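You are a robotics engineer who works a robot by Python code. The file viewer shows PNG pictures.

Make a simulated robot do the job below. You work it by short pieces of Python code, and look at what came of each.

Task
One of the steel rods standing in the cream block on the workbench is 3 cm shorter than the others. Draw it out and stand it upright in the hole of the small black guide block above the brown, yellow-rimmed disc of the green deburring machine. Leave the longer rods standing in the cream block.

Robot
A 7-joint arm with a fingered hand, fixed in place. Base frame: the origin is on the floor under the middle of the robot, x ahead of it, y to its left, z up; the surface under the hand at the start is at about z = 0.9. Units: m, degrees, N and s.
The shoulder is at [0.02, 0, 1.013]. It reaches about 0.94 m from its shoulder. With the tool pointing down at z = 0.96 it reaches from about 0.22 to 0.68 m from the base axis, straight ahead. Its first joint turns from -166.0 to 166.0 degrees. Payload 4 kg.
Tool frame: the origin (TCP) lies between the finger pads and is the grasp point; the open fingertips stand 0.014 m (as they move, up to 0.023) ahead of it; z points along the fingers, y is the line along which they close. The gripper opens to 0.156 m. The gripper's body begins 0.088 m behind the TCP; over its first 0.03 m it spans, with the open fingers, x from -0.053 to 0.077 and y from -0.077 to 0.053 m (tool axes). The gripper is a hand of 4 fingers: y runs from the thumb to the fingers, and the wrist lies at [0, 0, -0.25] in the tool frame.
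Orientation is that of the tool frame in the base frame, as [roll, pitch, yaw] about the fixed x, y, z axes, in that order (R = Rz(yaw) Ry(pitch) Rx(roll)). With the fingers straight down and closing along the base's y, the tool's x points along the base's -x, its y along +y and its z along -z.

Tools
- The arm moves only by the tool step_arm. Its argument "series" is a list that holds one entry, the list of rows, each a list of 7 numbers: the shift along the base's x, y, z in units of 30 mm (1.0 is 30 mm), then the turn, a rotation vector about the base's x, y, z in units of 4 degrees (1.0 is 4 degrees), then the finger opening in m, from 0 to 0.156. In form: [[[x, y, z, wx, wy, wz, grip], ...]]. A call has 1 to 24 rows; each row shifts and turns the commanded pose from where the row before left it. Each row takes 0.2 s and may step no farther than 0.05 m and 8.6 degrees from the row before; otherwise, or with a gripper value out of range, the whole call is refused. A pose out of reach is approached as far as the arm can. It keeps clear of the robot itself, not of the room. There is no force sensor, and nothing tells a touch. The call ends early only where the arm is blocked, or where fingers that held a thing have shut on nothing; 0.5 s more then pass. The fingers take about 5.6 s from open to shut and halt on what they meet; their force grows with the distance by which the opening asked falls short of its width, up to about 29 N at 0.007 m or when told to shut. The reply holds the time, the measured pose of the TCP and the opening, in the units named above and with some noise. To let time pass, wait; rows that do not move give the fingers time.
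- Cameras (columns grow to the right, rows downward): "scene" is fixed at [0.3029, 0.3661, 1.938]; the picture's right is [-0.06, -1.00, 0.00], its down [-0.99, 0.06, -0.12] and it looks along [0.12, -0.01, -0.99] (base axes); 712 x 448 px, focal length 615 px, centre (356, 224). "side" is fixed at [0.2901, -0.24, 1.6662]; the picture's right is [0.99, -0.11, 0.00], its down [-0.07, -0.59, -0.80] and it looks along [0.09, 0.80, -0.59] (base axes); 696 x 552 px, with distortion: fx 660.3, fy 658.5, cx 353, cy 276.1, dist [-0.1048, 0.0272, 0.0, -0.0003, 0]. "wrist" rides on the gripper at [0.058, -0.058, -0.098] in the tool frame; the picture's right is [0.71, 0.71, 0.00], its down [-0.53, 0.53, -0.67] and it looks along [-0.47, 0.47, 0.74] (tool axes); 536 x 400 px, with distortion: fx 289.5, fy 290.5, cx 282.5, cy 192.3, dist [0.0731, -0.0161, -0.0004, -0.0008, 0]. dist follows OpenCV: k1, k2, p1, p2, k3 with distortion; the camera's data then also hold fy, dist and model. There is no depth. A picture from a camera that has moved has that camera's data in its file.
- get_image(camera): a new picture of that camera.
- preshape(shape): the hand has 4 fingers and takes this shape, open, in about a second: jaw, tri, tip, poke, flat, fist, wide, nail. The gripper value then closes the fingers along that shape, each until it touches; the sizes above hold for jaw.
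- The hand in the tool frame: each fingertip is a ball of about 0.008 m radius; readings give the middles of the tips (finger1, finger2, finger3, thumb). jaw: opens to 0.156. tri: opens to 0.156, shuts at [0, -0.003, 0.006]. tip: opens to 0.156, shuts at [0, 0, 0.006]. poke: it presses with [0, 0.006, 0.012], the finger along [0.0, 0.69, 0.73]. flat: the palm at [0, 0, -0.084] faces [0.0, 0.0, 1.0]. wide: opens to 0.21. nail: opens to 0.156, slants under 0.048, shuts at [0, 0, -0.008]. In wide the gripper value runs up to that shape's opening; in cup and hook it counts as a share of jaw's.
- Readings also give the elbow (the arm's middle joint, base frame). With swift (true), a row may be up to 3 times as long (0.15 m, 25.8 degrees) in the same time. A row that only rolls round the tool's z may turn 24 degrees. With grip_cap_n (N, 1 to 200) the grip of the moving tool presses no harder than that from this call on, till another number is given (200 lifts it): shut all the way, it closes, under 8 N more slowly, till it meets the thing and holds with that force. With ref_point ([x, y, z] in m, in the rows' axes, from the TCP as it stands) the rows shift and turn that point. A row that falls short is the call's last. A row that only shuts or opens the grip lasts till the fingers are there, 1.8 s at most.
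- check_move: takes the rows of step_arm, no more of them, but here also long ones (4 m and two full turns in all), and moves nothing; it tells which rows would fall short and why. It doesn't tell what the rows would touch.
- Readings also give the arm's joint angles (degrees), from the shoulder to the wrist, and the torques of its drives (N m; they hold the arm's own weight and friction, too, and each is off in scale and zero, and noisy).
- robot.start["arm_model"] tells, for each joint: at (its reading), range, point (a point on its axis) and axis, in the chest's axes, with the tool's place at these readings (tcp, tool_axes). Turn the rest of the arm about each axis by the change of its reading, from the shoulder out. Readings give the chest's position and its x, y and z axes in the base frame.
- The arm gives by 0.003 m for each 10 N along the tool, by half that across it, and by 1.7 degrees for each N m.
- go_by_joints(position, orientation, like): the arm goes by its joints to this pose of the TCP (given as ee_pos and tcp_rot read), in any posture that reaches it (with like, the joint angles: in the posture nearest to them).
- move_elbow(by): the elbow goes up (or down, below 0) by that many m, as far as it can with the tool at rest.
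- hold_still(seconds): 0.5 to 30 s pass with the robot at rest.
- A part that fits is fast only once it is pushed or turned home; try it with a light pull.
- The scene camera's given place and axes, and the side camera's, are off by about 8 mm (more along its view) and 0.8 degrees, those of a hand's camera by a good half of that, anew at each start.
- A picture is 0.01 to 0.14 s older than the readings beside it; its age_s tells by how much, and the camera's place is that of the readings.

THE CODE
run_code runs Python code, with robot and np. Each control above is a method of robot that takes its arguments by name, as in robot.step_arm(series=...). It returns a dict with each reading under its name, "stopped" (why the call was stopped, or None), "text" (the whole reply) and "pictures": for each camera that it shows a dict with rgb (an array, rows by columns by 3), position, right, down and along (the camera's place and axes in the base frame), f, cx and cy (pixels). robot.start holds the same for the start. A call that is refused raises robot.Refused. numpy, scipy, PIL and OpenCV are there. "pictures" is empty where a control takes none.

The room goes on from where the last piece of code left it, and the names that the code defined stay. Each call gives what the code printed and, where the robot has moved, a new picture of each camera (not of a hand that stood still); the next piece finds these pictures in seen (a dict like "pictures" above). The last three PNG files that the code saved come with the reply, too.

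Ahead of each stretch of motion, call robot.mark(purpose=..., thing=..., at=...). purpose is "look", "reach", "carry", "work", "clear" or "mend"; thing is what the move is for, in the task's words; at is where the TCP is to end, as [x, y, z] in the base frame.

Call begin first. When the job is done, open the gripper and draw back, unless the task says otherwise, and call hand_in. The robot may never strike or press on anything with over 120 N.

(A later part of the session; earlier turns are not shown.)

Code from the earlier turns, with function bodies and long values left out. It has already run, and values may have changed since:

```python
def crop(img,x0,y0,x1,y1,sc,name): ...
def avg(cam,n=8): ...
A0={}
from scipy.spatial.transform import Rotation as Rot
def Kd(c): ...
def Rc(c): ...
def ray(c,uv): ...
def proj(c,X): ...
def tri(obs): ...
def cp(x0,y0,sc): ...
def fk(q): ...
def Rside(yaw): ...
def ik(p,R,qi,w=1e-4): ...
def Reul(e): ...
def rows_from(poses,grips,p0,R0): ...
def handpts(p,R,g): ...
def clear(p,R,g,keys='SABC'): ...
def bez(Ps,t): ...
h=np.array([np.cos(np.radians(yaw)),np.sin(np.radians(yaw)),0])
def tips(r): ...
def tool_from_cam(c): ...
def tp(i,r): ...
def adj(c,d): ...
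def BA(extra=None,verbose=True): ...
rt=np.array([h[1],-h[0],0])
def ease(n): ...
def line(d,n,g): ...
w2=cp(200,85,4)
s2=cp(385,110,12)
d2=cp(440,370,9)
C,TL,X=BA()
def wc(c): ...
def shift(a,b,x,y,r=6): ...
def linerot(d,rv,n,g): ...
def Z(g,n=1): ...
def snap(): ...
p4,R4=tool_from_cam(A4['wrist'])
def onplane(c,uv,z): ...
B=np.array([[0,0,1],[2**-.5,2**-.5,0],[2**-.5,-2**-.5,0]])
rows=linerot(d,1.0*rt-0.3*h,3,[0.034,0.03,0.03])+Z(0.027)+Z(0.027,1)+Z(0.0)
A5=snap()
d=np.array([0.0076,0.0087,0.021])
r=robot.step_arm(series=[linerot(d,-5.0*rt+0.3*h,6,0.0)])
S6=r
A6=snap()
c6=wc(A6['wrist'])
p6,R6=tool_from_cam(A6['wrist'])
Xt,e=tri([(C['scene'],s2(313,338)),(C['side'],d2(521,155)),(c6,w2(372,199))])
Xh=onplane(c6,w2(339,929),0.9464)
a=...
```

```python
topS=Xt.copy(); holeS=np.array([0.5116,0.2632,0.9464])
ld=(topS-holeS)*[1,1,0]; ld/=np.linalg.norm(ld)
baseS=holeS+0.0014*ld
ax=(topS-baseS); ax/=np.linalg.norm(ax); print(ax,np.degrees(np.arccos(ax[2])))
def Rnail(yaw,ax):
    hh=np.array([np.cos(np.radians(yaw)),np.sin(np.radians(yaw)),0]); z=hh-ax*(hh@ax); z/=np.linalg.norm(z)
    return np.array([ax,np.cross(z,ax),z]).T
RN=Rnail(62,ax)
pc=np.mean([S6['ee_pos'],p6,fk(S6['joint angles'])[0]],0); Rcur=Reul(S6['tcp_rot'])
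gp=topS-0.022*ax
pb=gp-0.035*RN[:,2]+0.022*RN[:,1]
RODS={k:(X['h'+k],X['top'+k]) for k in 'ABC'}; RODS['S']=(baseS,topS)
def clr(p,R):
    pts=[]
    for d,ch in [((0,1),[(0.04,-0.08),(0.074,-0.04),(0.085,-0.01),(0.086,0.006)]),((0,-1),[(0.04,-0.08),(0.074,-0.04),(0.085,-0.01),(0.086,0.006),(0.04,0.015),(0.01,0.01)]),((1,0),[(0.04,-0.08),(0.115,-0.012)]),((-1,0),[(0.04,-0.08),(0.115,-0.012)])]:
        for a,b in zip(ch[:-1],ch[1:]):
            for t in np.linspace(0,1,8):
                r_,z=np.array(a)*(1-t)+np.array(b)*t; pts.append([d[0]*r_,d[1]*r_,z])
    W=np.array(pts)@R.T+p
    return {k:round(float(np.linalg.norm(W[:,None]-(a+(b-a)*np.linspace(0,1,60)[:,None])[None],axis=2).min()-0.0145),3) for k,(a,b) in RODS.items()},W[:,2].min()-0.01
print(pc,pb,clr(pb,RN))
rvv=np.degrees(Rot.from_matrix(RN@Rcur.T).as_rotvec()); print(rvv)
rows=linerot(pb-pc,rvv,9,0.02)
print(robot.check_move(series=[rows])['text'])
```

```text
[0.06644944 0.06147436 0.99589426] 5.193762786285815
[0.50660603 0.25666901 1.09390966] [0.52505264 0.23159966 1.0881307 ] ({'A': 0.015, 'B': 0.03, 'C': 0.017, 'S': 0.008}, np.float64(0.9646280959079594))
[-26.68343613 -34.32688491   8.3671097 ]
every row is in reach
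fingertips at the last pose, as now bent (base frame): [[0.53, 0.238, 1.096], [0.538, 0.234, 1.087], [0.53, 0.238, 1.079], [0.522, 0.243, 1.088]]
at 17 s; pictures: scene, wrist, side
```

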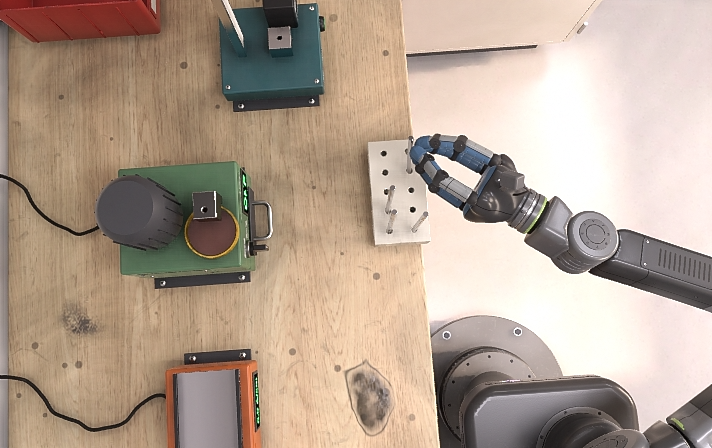

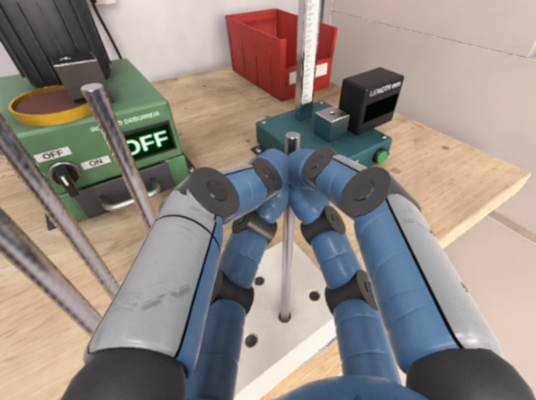

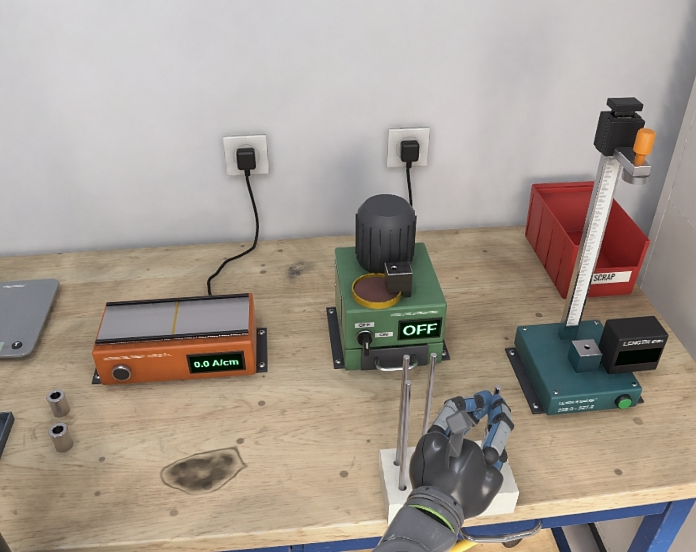

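```python
pb=gp-0.038*RN[:,2]+0.024*RN[:,1]
robot.mark(purpose="mend",thing="short steel rod",at=[float(x) for x in pb])
r=robot.step_arm(series=[linerot(pb-pc,rvv,9,[0.0,0.0,0.015,0.02,0.025,0.03,0.035,0.04,0.045])]); print(r['text'])
if r['stopped'] is None:
    r=robot.preshape(shape='nail'); print(r['text'])
S7=r
A7=snap()
print(pb,tool_from_cam(A7['wrist'])[0],fk(r['joint angles'])[0])
crop(A7['wrist']['rgb'],0,0,536,400,2,'a.png')
crop(A7['scene']['rgb'],360,70,560,270,5,'b.png')
```

```text
time: 19.2
ee_pos: [0.5257, 0.2285, 1.0883]
tcp_rot: [-160.8, -84.9, 42.9]
grip_width: 0.0449
shape: jaw
fingertips: [[0.0295, 0.0001, 0.0059], [-0.0011, 0.0303, 0.0062], [-0.0295, 0.0007, 0.0056], [-0.0002, -0.0301, 0.006]]
joint angles: [67.5, 71.8, 97.3, 122.0, 10.0, 7.2, 10.4]
joint torques: [-0.18, -10.89, 8.31, -2.62, 0.18, -0.03, 0.15]
elbow: [0.1718, -0.2702, 1.1226]
joints allow a turn about the tool's z of: [220.0, -260.0]
chest position: [-0.0009, 0.0003, 1.0142]
chest axes: [[1.0, 0.0, 0.0], [0.0, 1.0, 0.0], [0.0, 0.0, 1.0]]
time: 20.1
ee_pos: [0.5257, 0.2285, 1.0883]
tcp_rot: [-160.2, -85.0, 42.2]
grip_width: 0.1489
shape: nail
fingertips: [[0.1128, 0.0001, -0.0067], [-0.0001, 0.0846, 0.006], [-0.1119, -0.0001, -0.0091], [-0.0003, -0.0853, 0.0068]]
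joint angles: [67.5, 71.8, 97.3, 122.0, 10.0, 7.2, 10.4]
joint torques: [0.03, -11.46, 8.18, -2.3, 0.27, -0.09, 0.2]
elbow: [0.1715, -0.2715, 1.1207]
chest position: [-0.0009, 0.0003, 1.0142]
chest axes: [[1.0, 0.0, 0.0], [0.0, 1.0, 0.0], [0.0, 0.0, 1.0]]
[0.52542125 0.22801839 1.08832717] [0.52596069 0.22831297 1.08818502] [0.52586932 0.22877537 1.08811306]
at 20 s; pictures: scene, wrist, side, a.png, b.png
```

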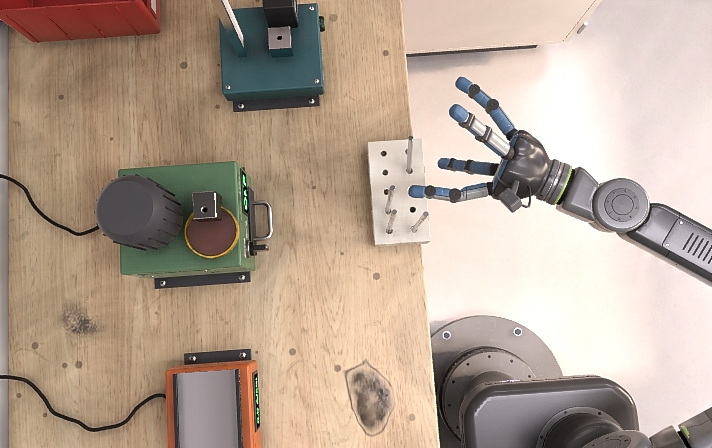

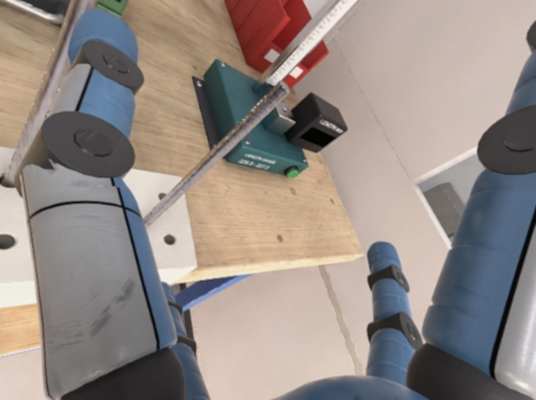

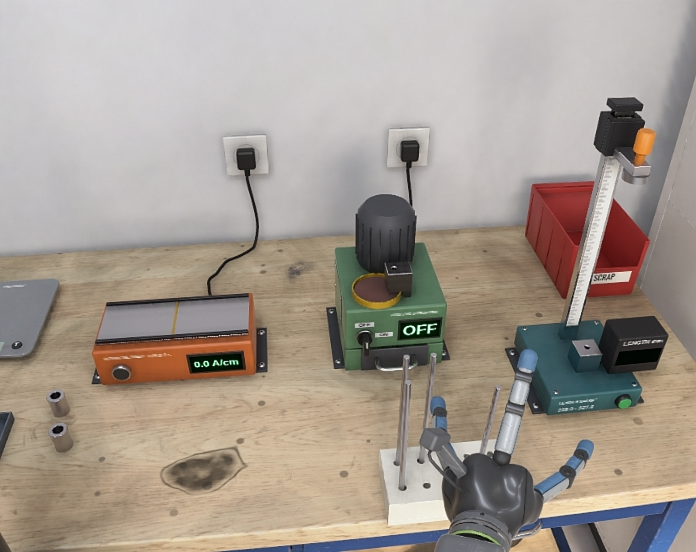

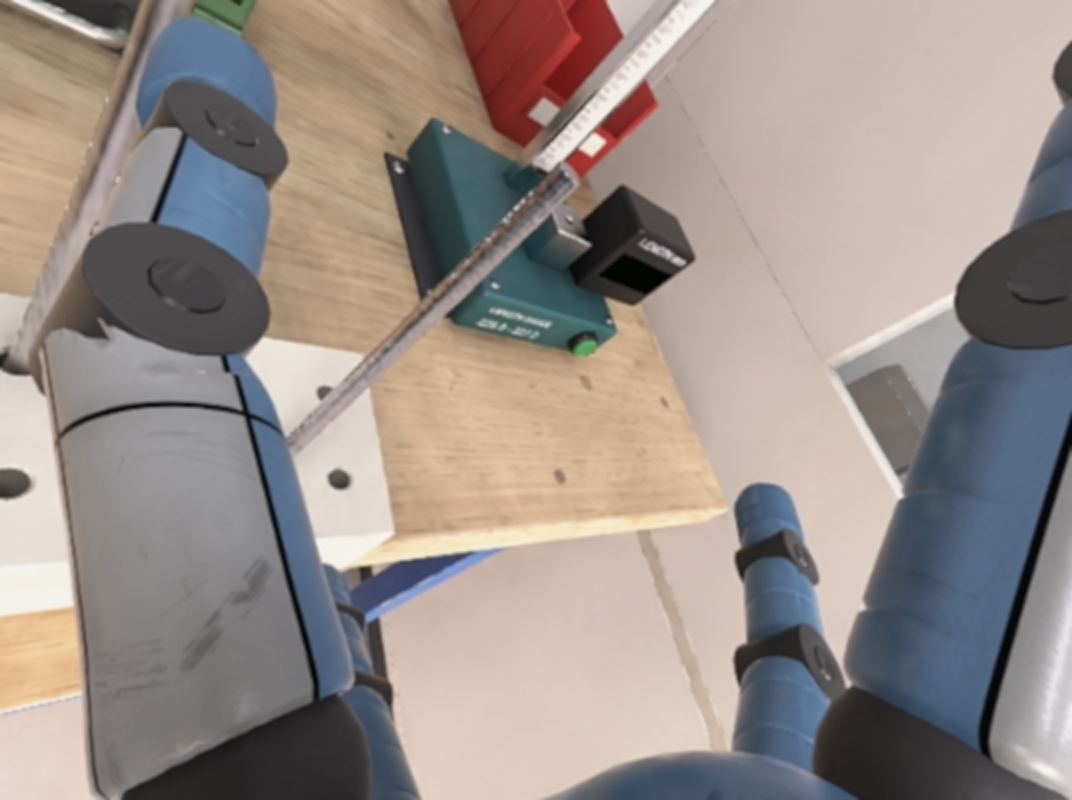

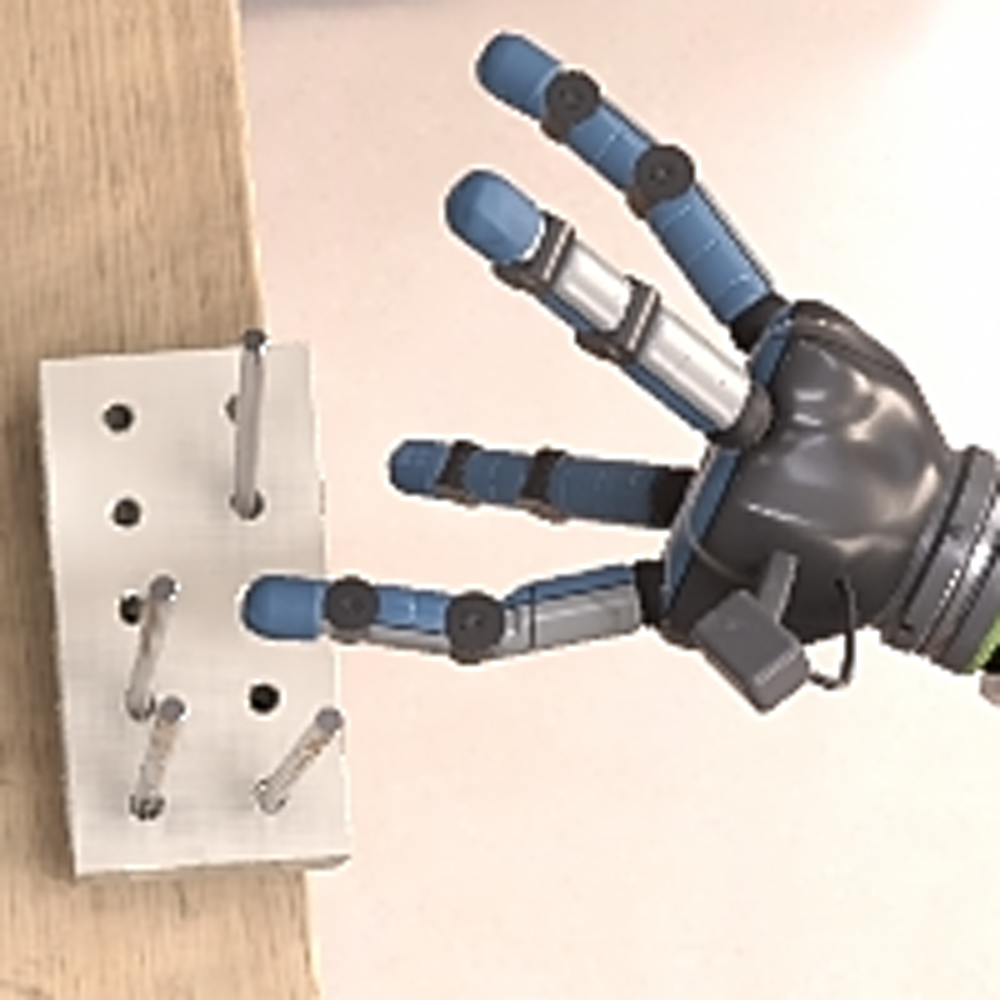

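```python
RN2=Rot.from_rotvec(-np.radians(4)*RN[:,1]).as_matrix()@RN
print(RN[:,2],RN2[:,2])
pg=gp-0.001*RN2[:,2]
n=24; t=np.arange(1,n+1)/n
def ss(t,a,b): u=np.clip((t-a)/(b-a),0,1); return u*u*(3-2*u)
dd=pg-pb; lat=RN[:,1]*(dd@RN[:,1])
ps=[(pb+lat*ss(k,0.05,0.8)+(dd-lat)*ss(k,0.2,0.95),Rot.from_rotvec(-np.radians(4)*RN[:,1]*ss(k,0,0.7)).as_matrix()@RN) for k in t]
rows=rows_from(ps,[0.024]*n,pb,RN)
print(robot.check_move(series=[rows])['text'])
robot.mark(purpose="reach",thing="short steel rod",at=[float(x) for x in pg])
r=robot.step_arm(series=[rows],grip_cap_n=10); print(r['text']); S8=r
A8=snap()
print(pg,tool_from_cam(A8['wrist'])[0],fk(r['joint angles'])[0])
crop(A8['wrist']['rgb'],190,100,390,300,5,'a.png')
crop(A8['scene']['rgb'],375,105,455,185,12,'b.png')
crop(A8['side']['rgb'],450,360,550,460,9,'c.png')
```

```text
[ 0.46549537  0.88091695 -0.08543649] [ 0.45972617  0.87448284 -0.15469845]
every row is in reach
fingertips at the last pose, as now bent (base frame): [[0.529, 0.278, 1.199], [0.601, 0.238, 1.082], [0.507, 0.251, 0.976], [0.449, 0.319, 1.087]]
time: 27.3
ee_pos: [0.5213, 0.2722, 1.0872]
tcp_rot: [-167.8, -80.9, 49.7]
grip_width: 0.024
shape: nail
fingertips: [[0.1129, -0.0002, -0.0101], [0.0004, 0.02, -0.0082], [-0.1136, -0.0007, -0.0104], [-0.0001, -0.02, -0.0081]]
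joint angles: [62.1, 64.0, 96.5, 121.2, 12.9, 3.5, 14.1]
joint torques: [0.43, -10.78, 8.21, -3.05, 0.16, -0.15, 0.18]
elbow: [0.1866, -0.2387, 1.1592]
joints allow a turn about the tool's z of: [220.0, -270.0]
chest position: [-0.0009, 0.0003, 1.0142]
chest axes: [[1.0, 0.0, 0.0], [0.0, 1.0, 0.0], [0.0, 0.0, 1.0]]
[0.5214691  0.27188102 1.08595337] [0.52213437 0.27153798 1.08805995] [0.52100157 0.27201592 1.08651583]
at 27 s; pictures: scene, wrist, side, a.png, b.png, c.png
```

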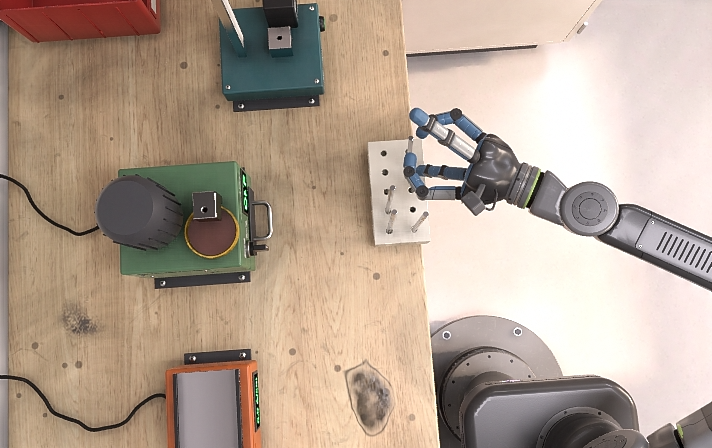

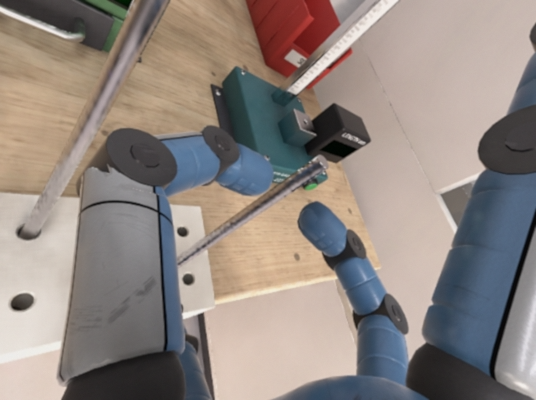

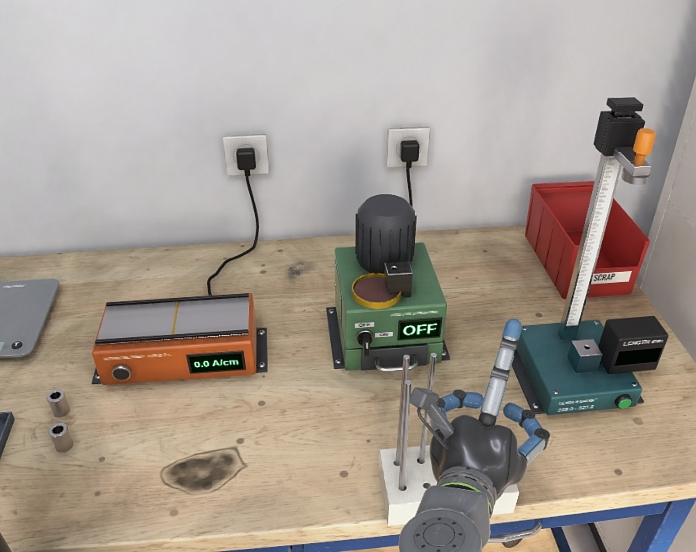

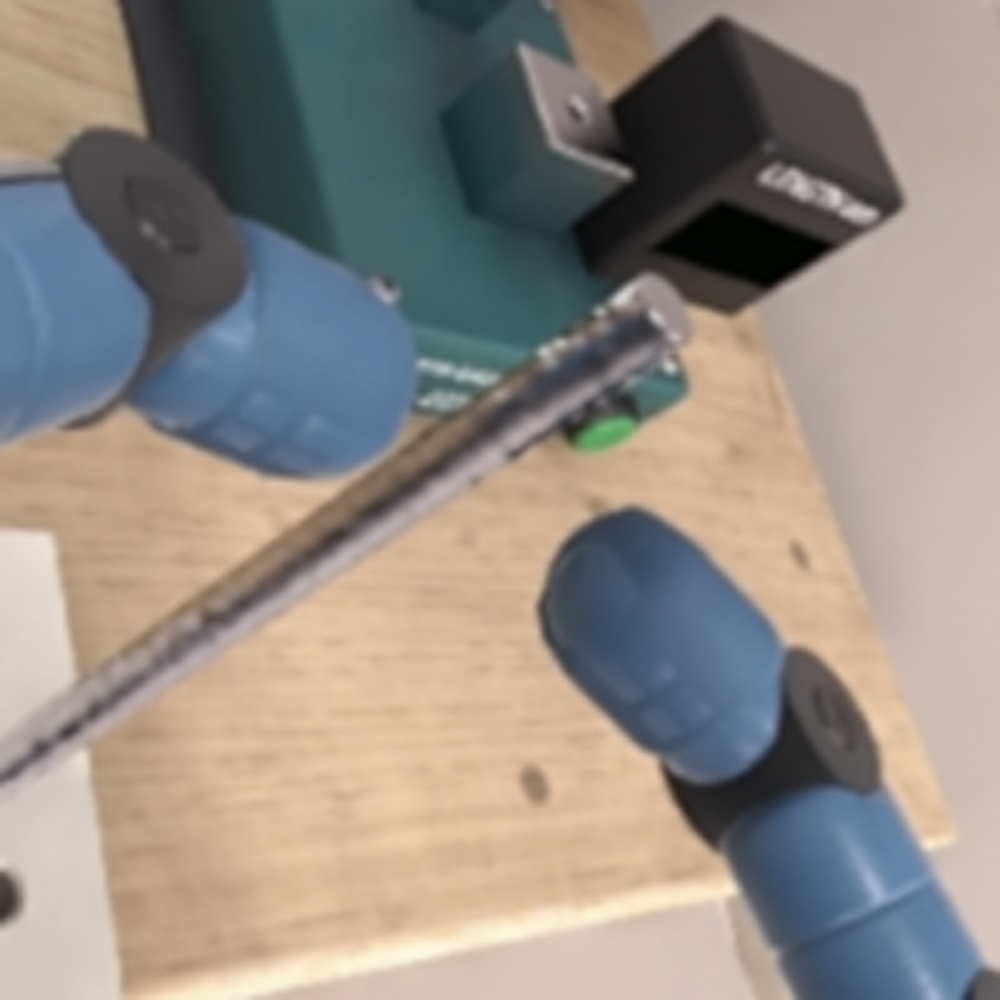

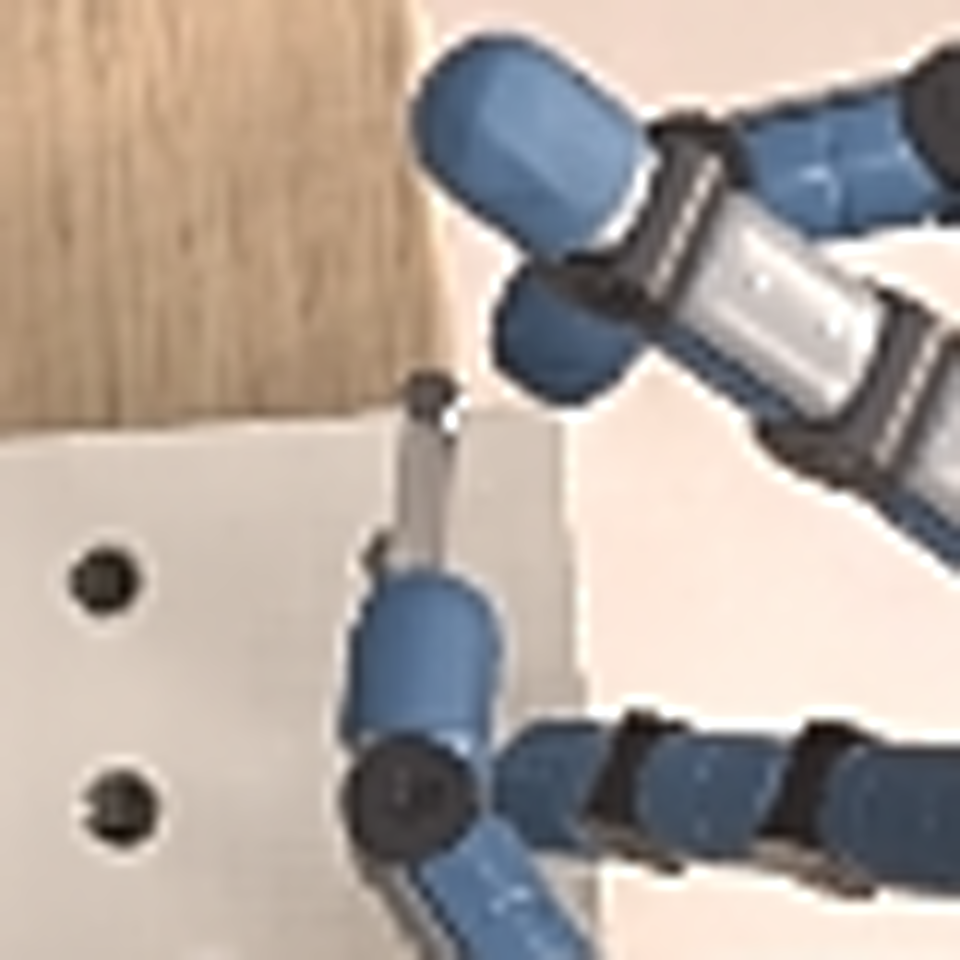

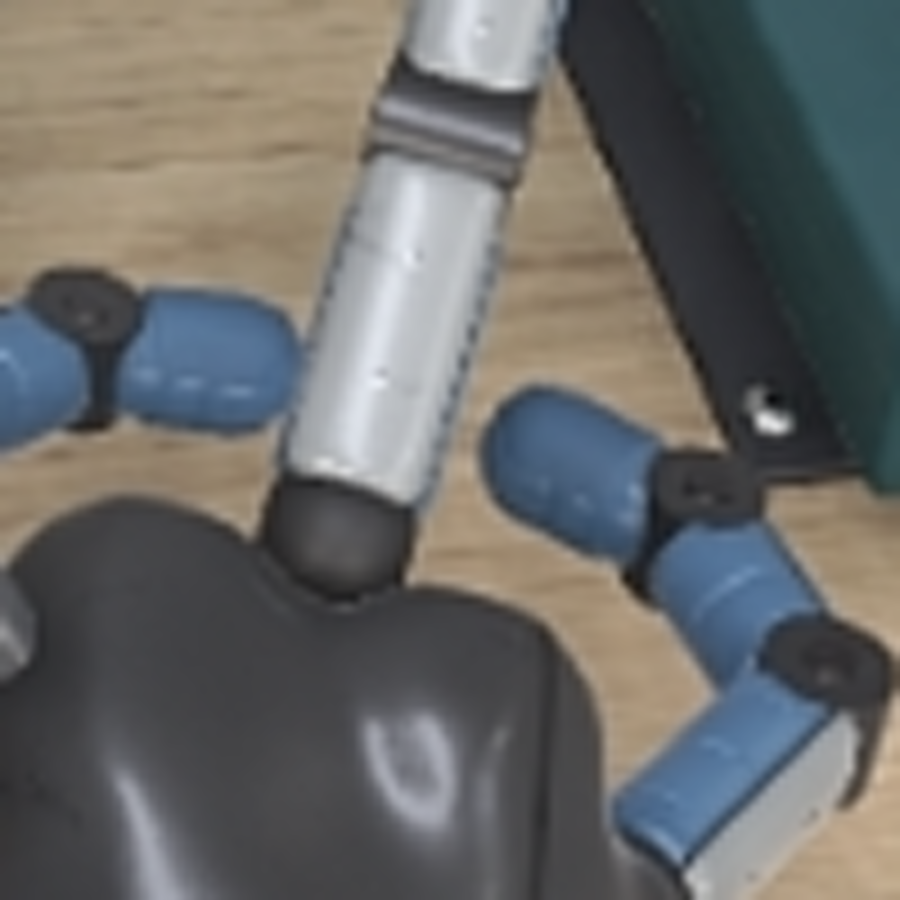

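```python
w8=cp(190,100,5); s8=cp(375,105,12); d8=cp(450,360,9)
c8=wc(A8['wrist']); p8,R8=tool_from_cam(A8['wrist'])
pm=np.mean([S8['ee_pos'],p8,fk(S8['joint angles'])[0]],0)
print('top by fixed cams, tool frame',R8.T@(topS-pm),' grasp',R8.T@(gp-pm))
print(proj(c8,topS),w8(662,305), proj(c8,X['LG']),w8(578,109))
for n,o in dict(th=[(c8,w8(316,376)),(C['scene'],s8(432,636)),(C['side'],d8(240,370))],f2=[(c8,w8(624,603)),(C['scene'],s8(563,338)),(C['side'],d8(543,453))]).items():
    Y,e=tri(o); Y2,_=tri(o[1:]); print(n,np.round(R8.T@(Y-pm),4),np.round(R8.T@(Y2-pm),4),e)
```

```text
top by fixed cams, tool frame [ 2.06522887e-02 -1.61515395e-06 -3.56825723e-04]  grasp [-1.29498660e-03  4.71424696e-05  1.16459815e-03]
[[317.51349115 162.71920836]] (322.4, 161.0) [[303.76312711 121.99735562]] (305.6, 121.8)
th [-0.0003 -0.0197 -0.0082] [-0.002  -0.0199 -0.0077] [array([-2.6,  0.8]), array([ 0.4, -0.2]), array([ 0.4, -0.8])]
f2 [-0.0002  0.02   -0.008 ] [-0.0015  0.02   -0.0073] [array([-1.7, -0.1]), array([ 0.5, -0.5]), array([-0.2, -0.4])]
at 27 s; pictures: none, as the robot has not moved
```

```python
d=0.005*RN2[:,2]; pg2=pg+d
robot.mark(purpose="reach",thing="short steel rod",at=[float(x) for x in pg2])
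r=robot.step_arm(series=[line(d,3,[0.024,0.02,0.02])+Z(0.017)+Z(0.0)],grip_cap_n=5); print(r['text']); S9=r
A9=snap()
print(pg2,tool_from_cam(A9['wrist'])[0],fk(r['joint angles'])[0])
crop(A9['wrist']['rgb'],190,100,390,300,5,'a.png')
crop(A9['scene']['rgb'],375,105,455,185,12,'b.png')
crop(A9['side']['rgb'],450,360,550,460,9,'c.png')
```

```text
time: 29.8
ee_pos: [0.5243, 0.2777, 1.0853]
tcp_rot: [-167.9, -80.7, 50.0]
grip_width: 0.0012
shape: nail
fingertips: [[0.1031, 0.0, -0.0015], [0.0002, 0.0092, -0.0079], [-0.1072, -0.0001, -0.0051], [0.0005, -0.009, -0.0081]]
joint angles: [61.1, 63.7, 96.1, 120.6, 12.9, 3.2, 14.2]
joint torques: [0.19, -11.17, 8.22, -3.35, 0.28, -0.18, 0.19]
elbow: [0.1929, -0.2366, 1.1585]
joints allow a turn about the tool's z of: [220.0, -270.0]
chest position: [-0.0009, 0.0003, 1.0142]
chest axes: [[1.0, 0.0, 0.0], [0.0, 1.0, 0.0], [0.0, 0.0, 1.0]]
[0.52376773 0.27625344 1.08517988] [0.52375184 0.2753656  1.08453242] [0.52347767 0.27637091 1.08598512]
at 30 s; pictures: scene, wrist, side, a.png, b.png, c.png
```

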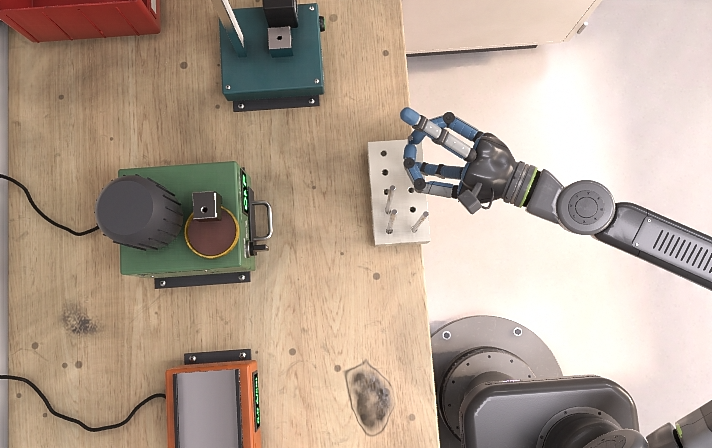

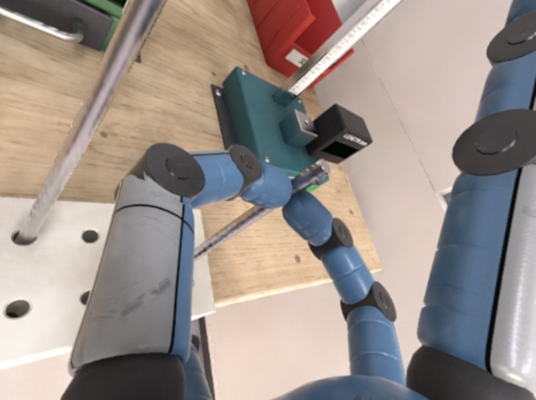

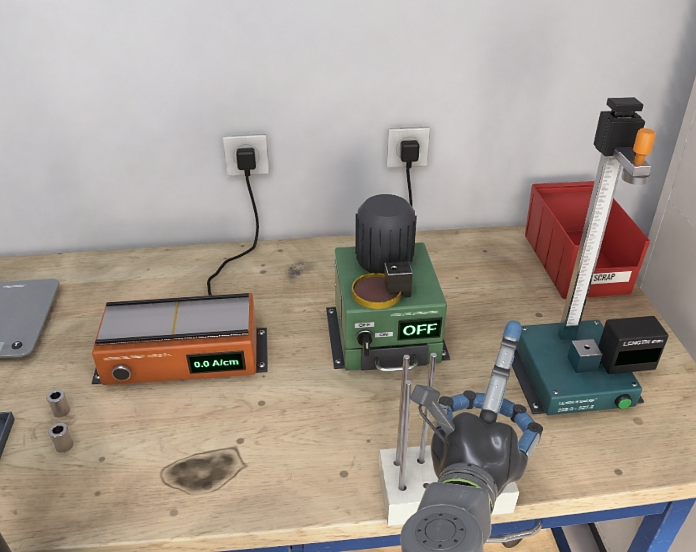

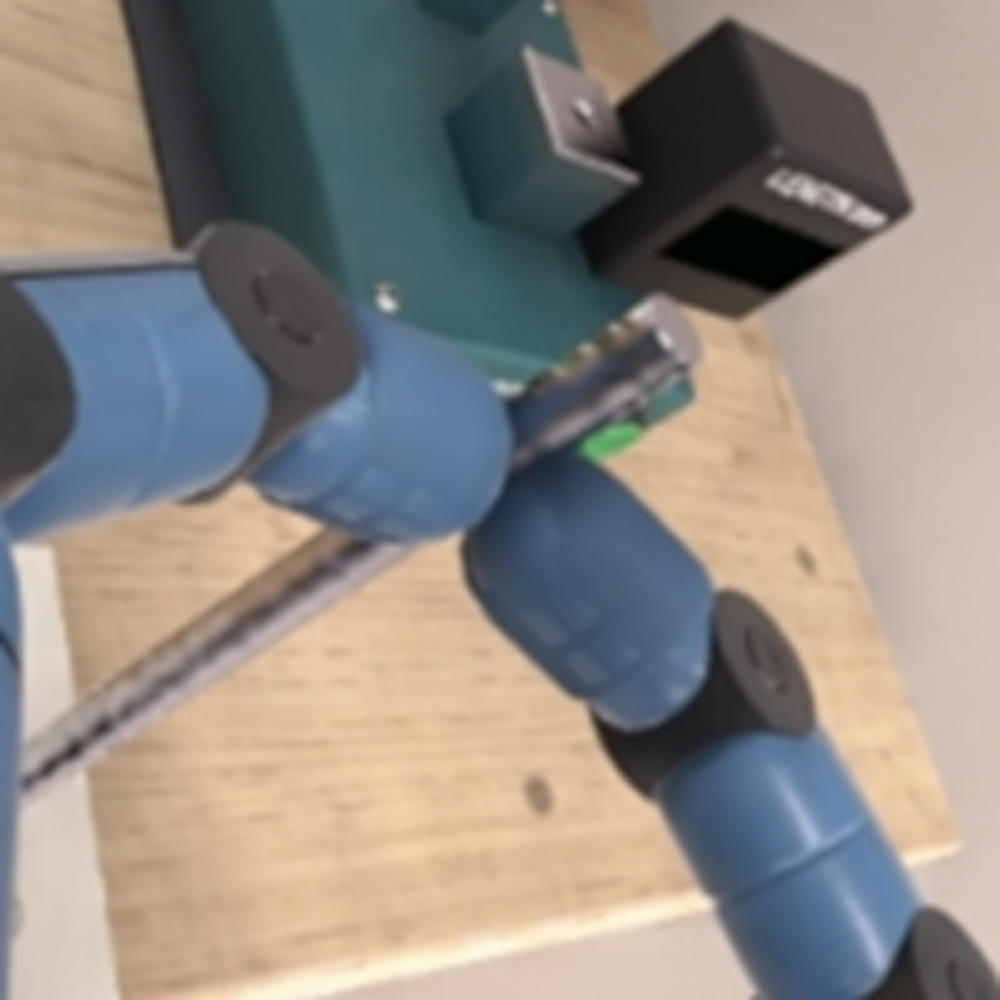

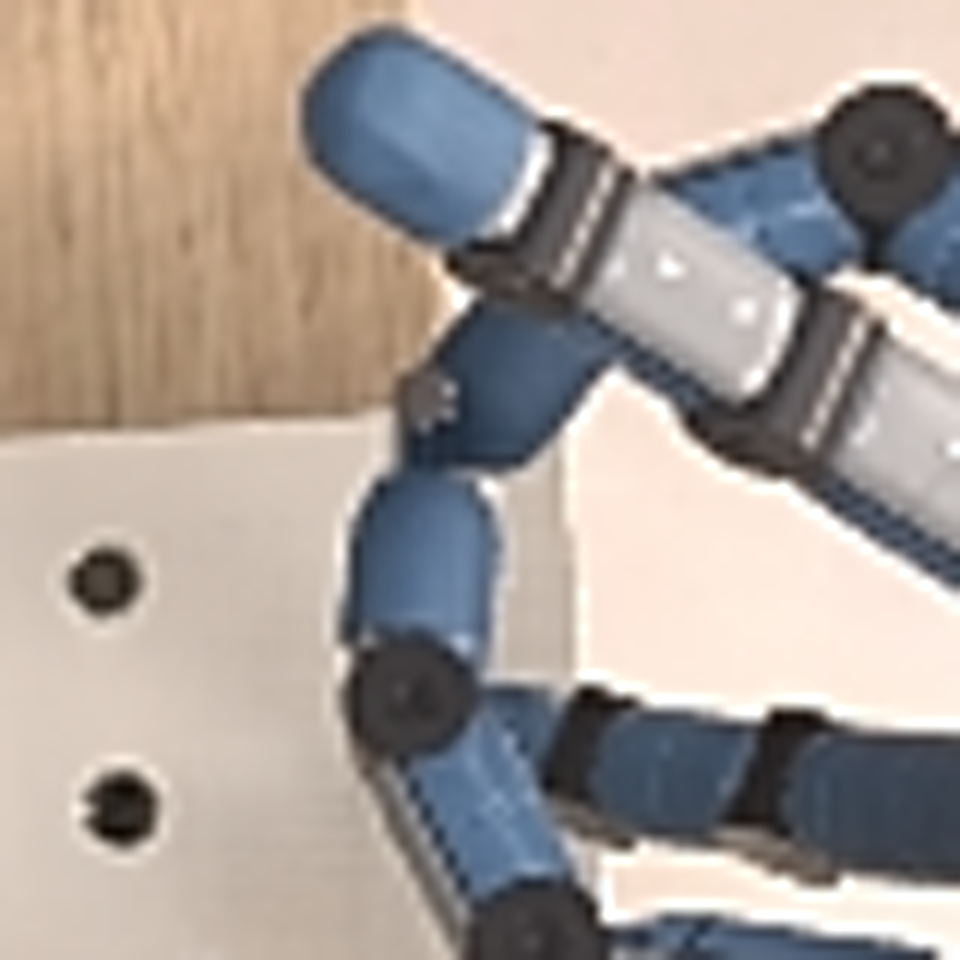

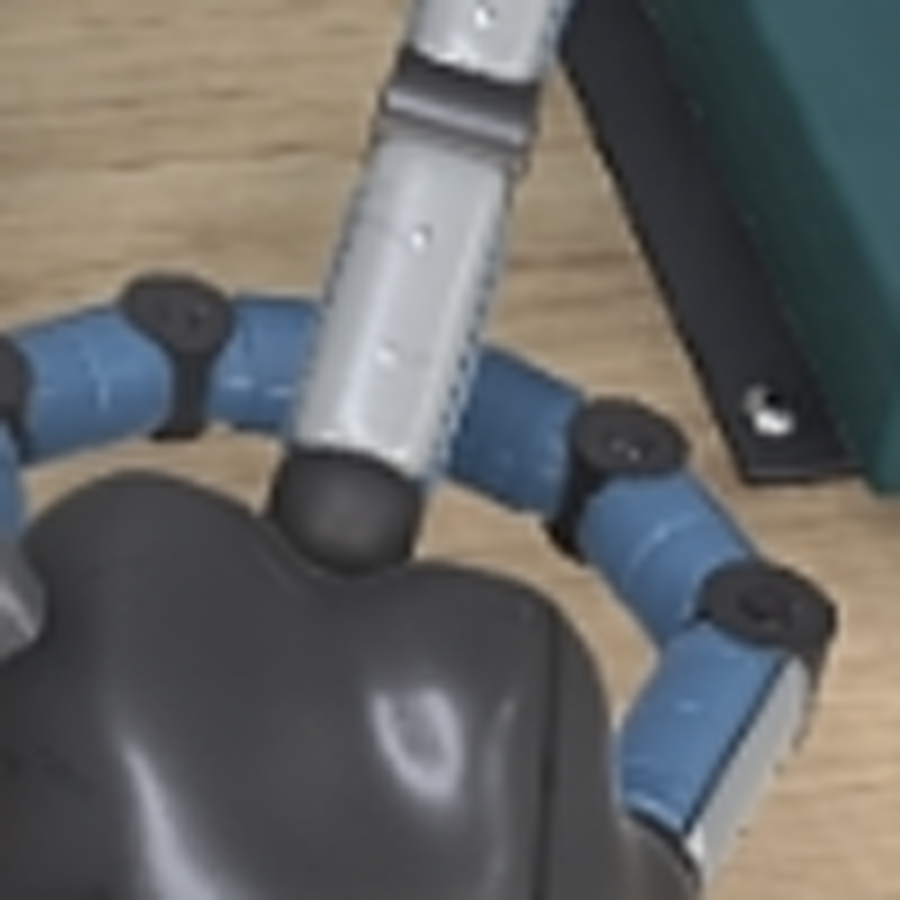

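```python
h2=np.array([np.cos(np.radians(62)),np.sin(np.radians(62)),0]); rt2=np.array([h2[1],-h2[0],0])
d=np.r_[(holeS-gp)[:2],0.016]
robot.mark(purpose="carry",thing="short steel rod",at=[float(x) for x in pg2+d])
r=robot.step_arm(series=[linerot(d,-1.7*h2,5,0.0)]); print(r['text']); S10=r
A10=snap()
print(pg2+d,tool_from_cam(A10['wrist'])[0],fk(r['joint angles'])[0])
crop(A10['wrist']['rgb'],190,100,390,300,5,'a.png')
crop(A10['scene']['rgb'],375,105,455,185,12,'b.png')
crop(A10['side']['rgb'],450,360,550,460,9,'c.png')
```

```text
time: 31.3
ee_pos: [0.5122, 0.2688, 1.0997]
tcp_rot: [-179.5, -81.1, 61.4]
grip_width: 0.0006
shape: nail
fingertips: [[0.0957, -0.0001, 0.002], [0.0003, 0.0098, -0.0069], [-0.0979, 0.0005, 0.0011], [0.0005, -0.009, -0.0081]]
joint angles: [64.3, 62.0, 98.7, 122.1, 13.2, 4.1, 14.6]
joint torques: [0.56, -10.02, 8.36, -3.64, 0.14, -0.37, 0.16]
elbow: [0.1743, -0.2428, 1.1713]
joints allow a turn about the tool's z of: [210.0, -270.0]
chest position: [-0.0009, 0.0003, 1.0142]
chest axes: [[1.0, 0.0, 0.0], [0.0, 1.0, 0.0], [0.0, 0.0, 1.0]]
[0.5134389  0.26669793 1.10117988] [0.51440388 0.26703899 1.09962609] [0.51317652 0.26826285 1.10039092]
at 31 s; pictures: scene, wrist, side, a.png, b.png, c.png
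```

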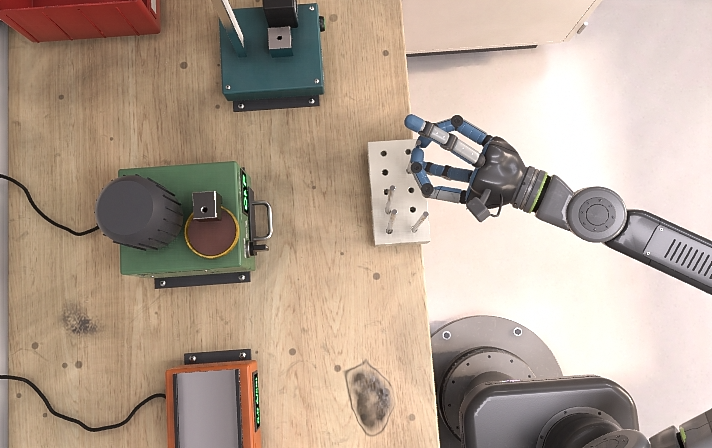

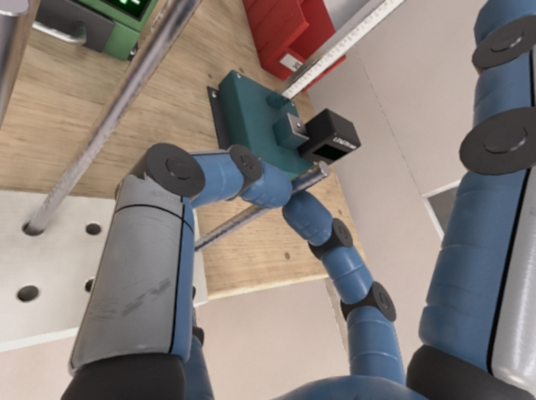

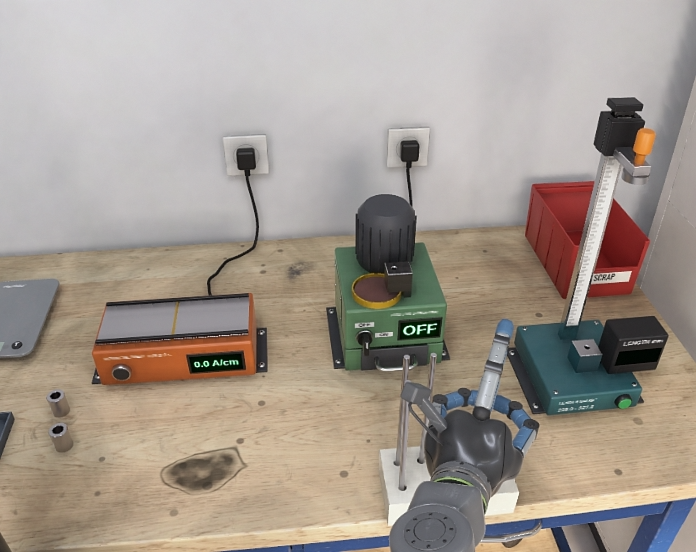

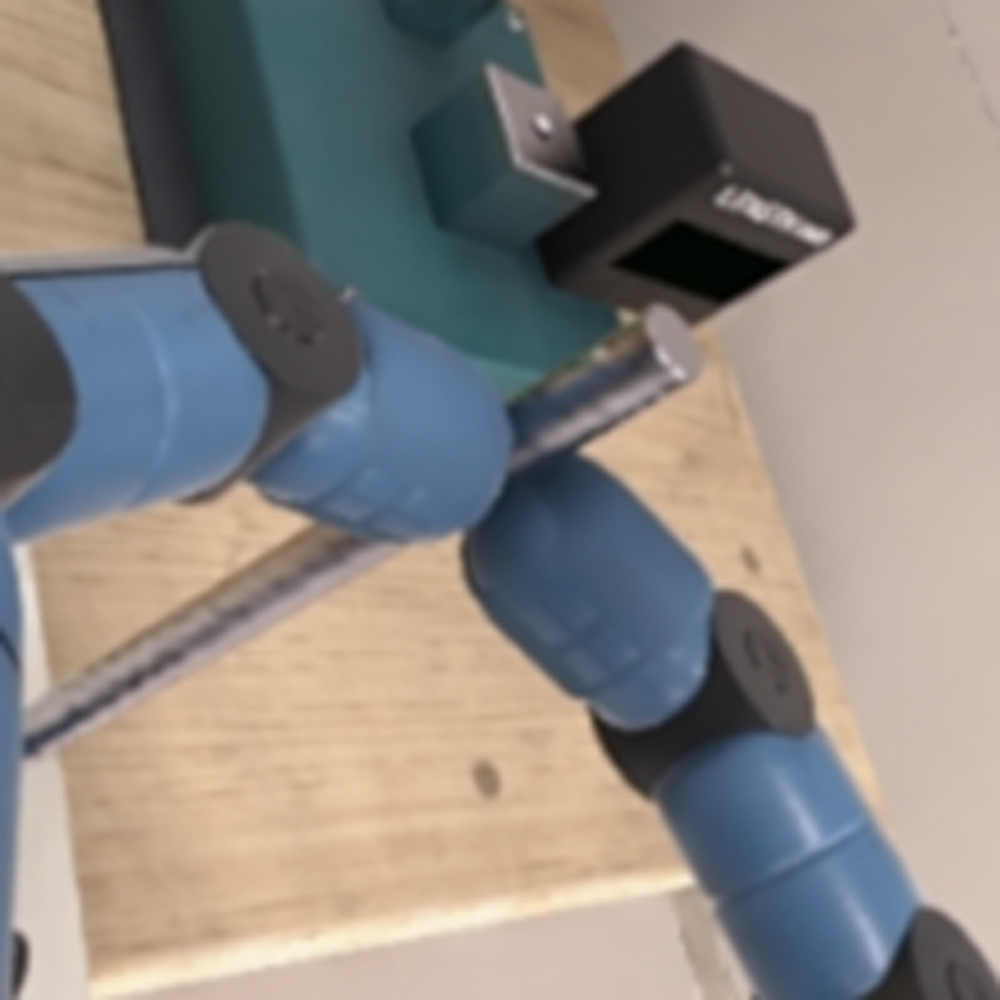

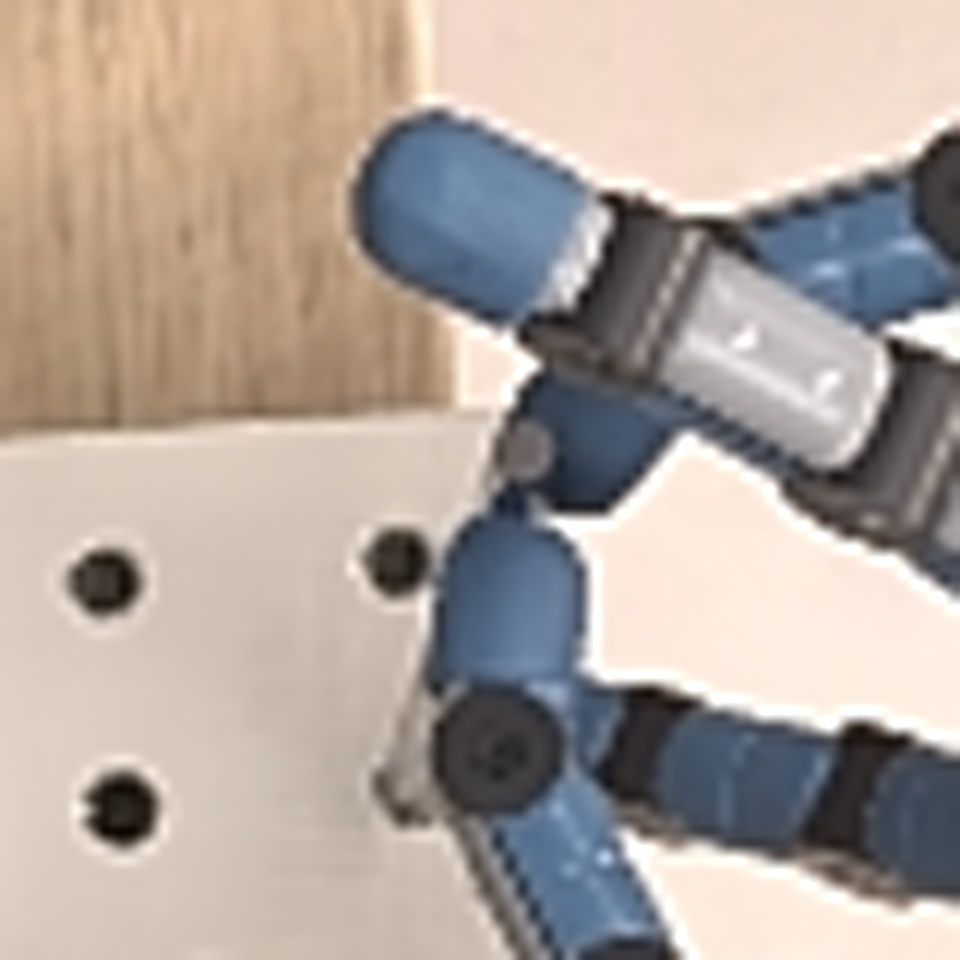

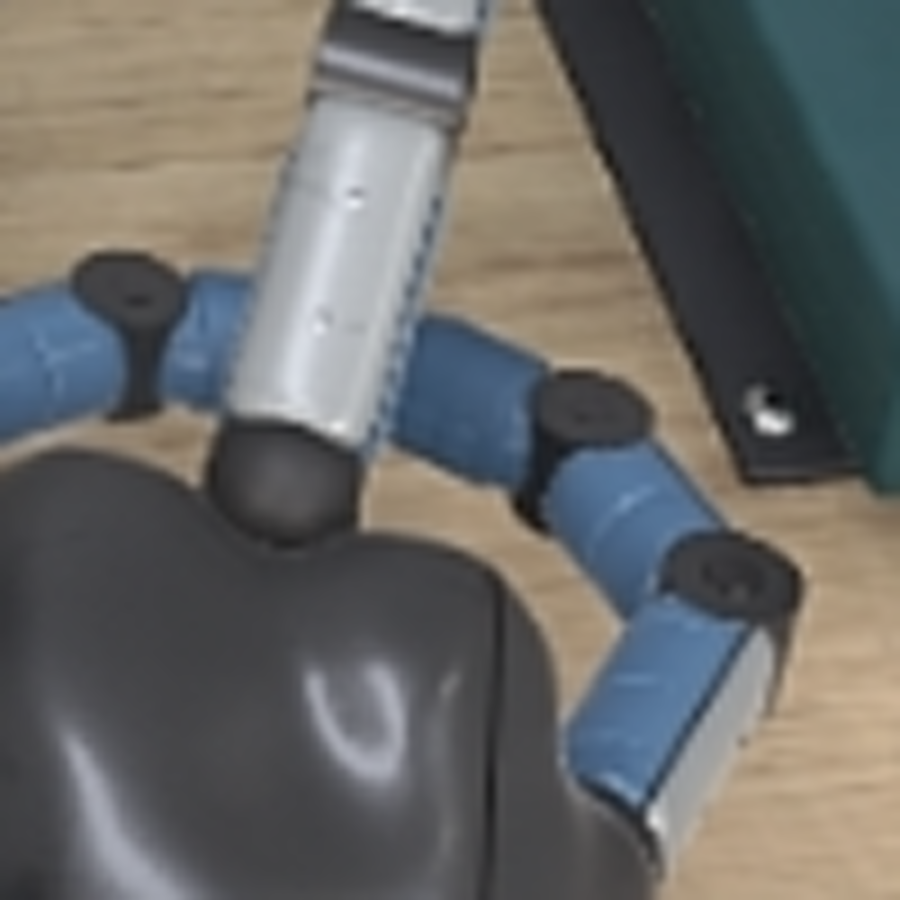

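```python
r=robot.hold_still(seconds=2.0); print(r['text']); S11=r
A11=snap()
crop(A11['wrist']['rgb'],190,100,390,300,5,'a.png')
crop(A11['scene']['rgb'],375,105,455,185,12,'b.png')
```

```text
time: 33.3
ee_pos: [0.5124, 0.2685, 1.0997]
tcp_rot: [-179.6, -81.2, 61.5]
grip_width: 0.0006
shape: nail
fingertips: [[0.0957, -0.0001, 0.002], [0.0003, 0.0098, -0.0069], [-0.0979, 0.0005, 0.0011], [0.0005, -0.009, -0.0081]]
joint angles: [64.3, 62.1, 98.7, 122.1, 13.1, 4.0, 14.5]
joint torques: [0.26, -10.27, 8.0, -3.74, 0.18, -0.26, 0.17]
elbow: [0.1743, -0.2428, 1.1713]
chest position: [-0.0009, 0.0003, 1.0142]
chest axes: [[1.0, 0.0, 0.0], [0.0, 1.0, 0.0], [0.0, 0.0, 1.0]]
at 33 s; pictures: scene, wrist, side, a.png, b.png
```

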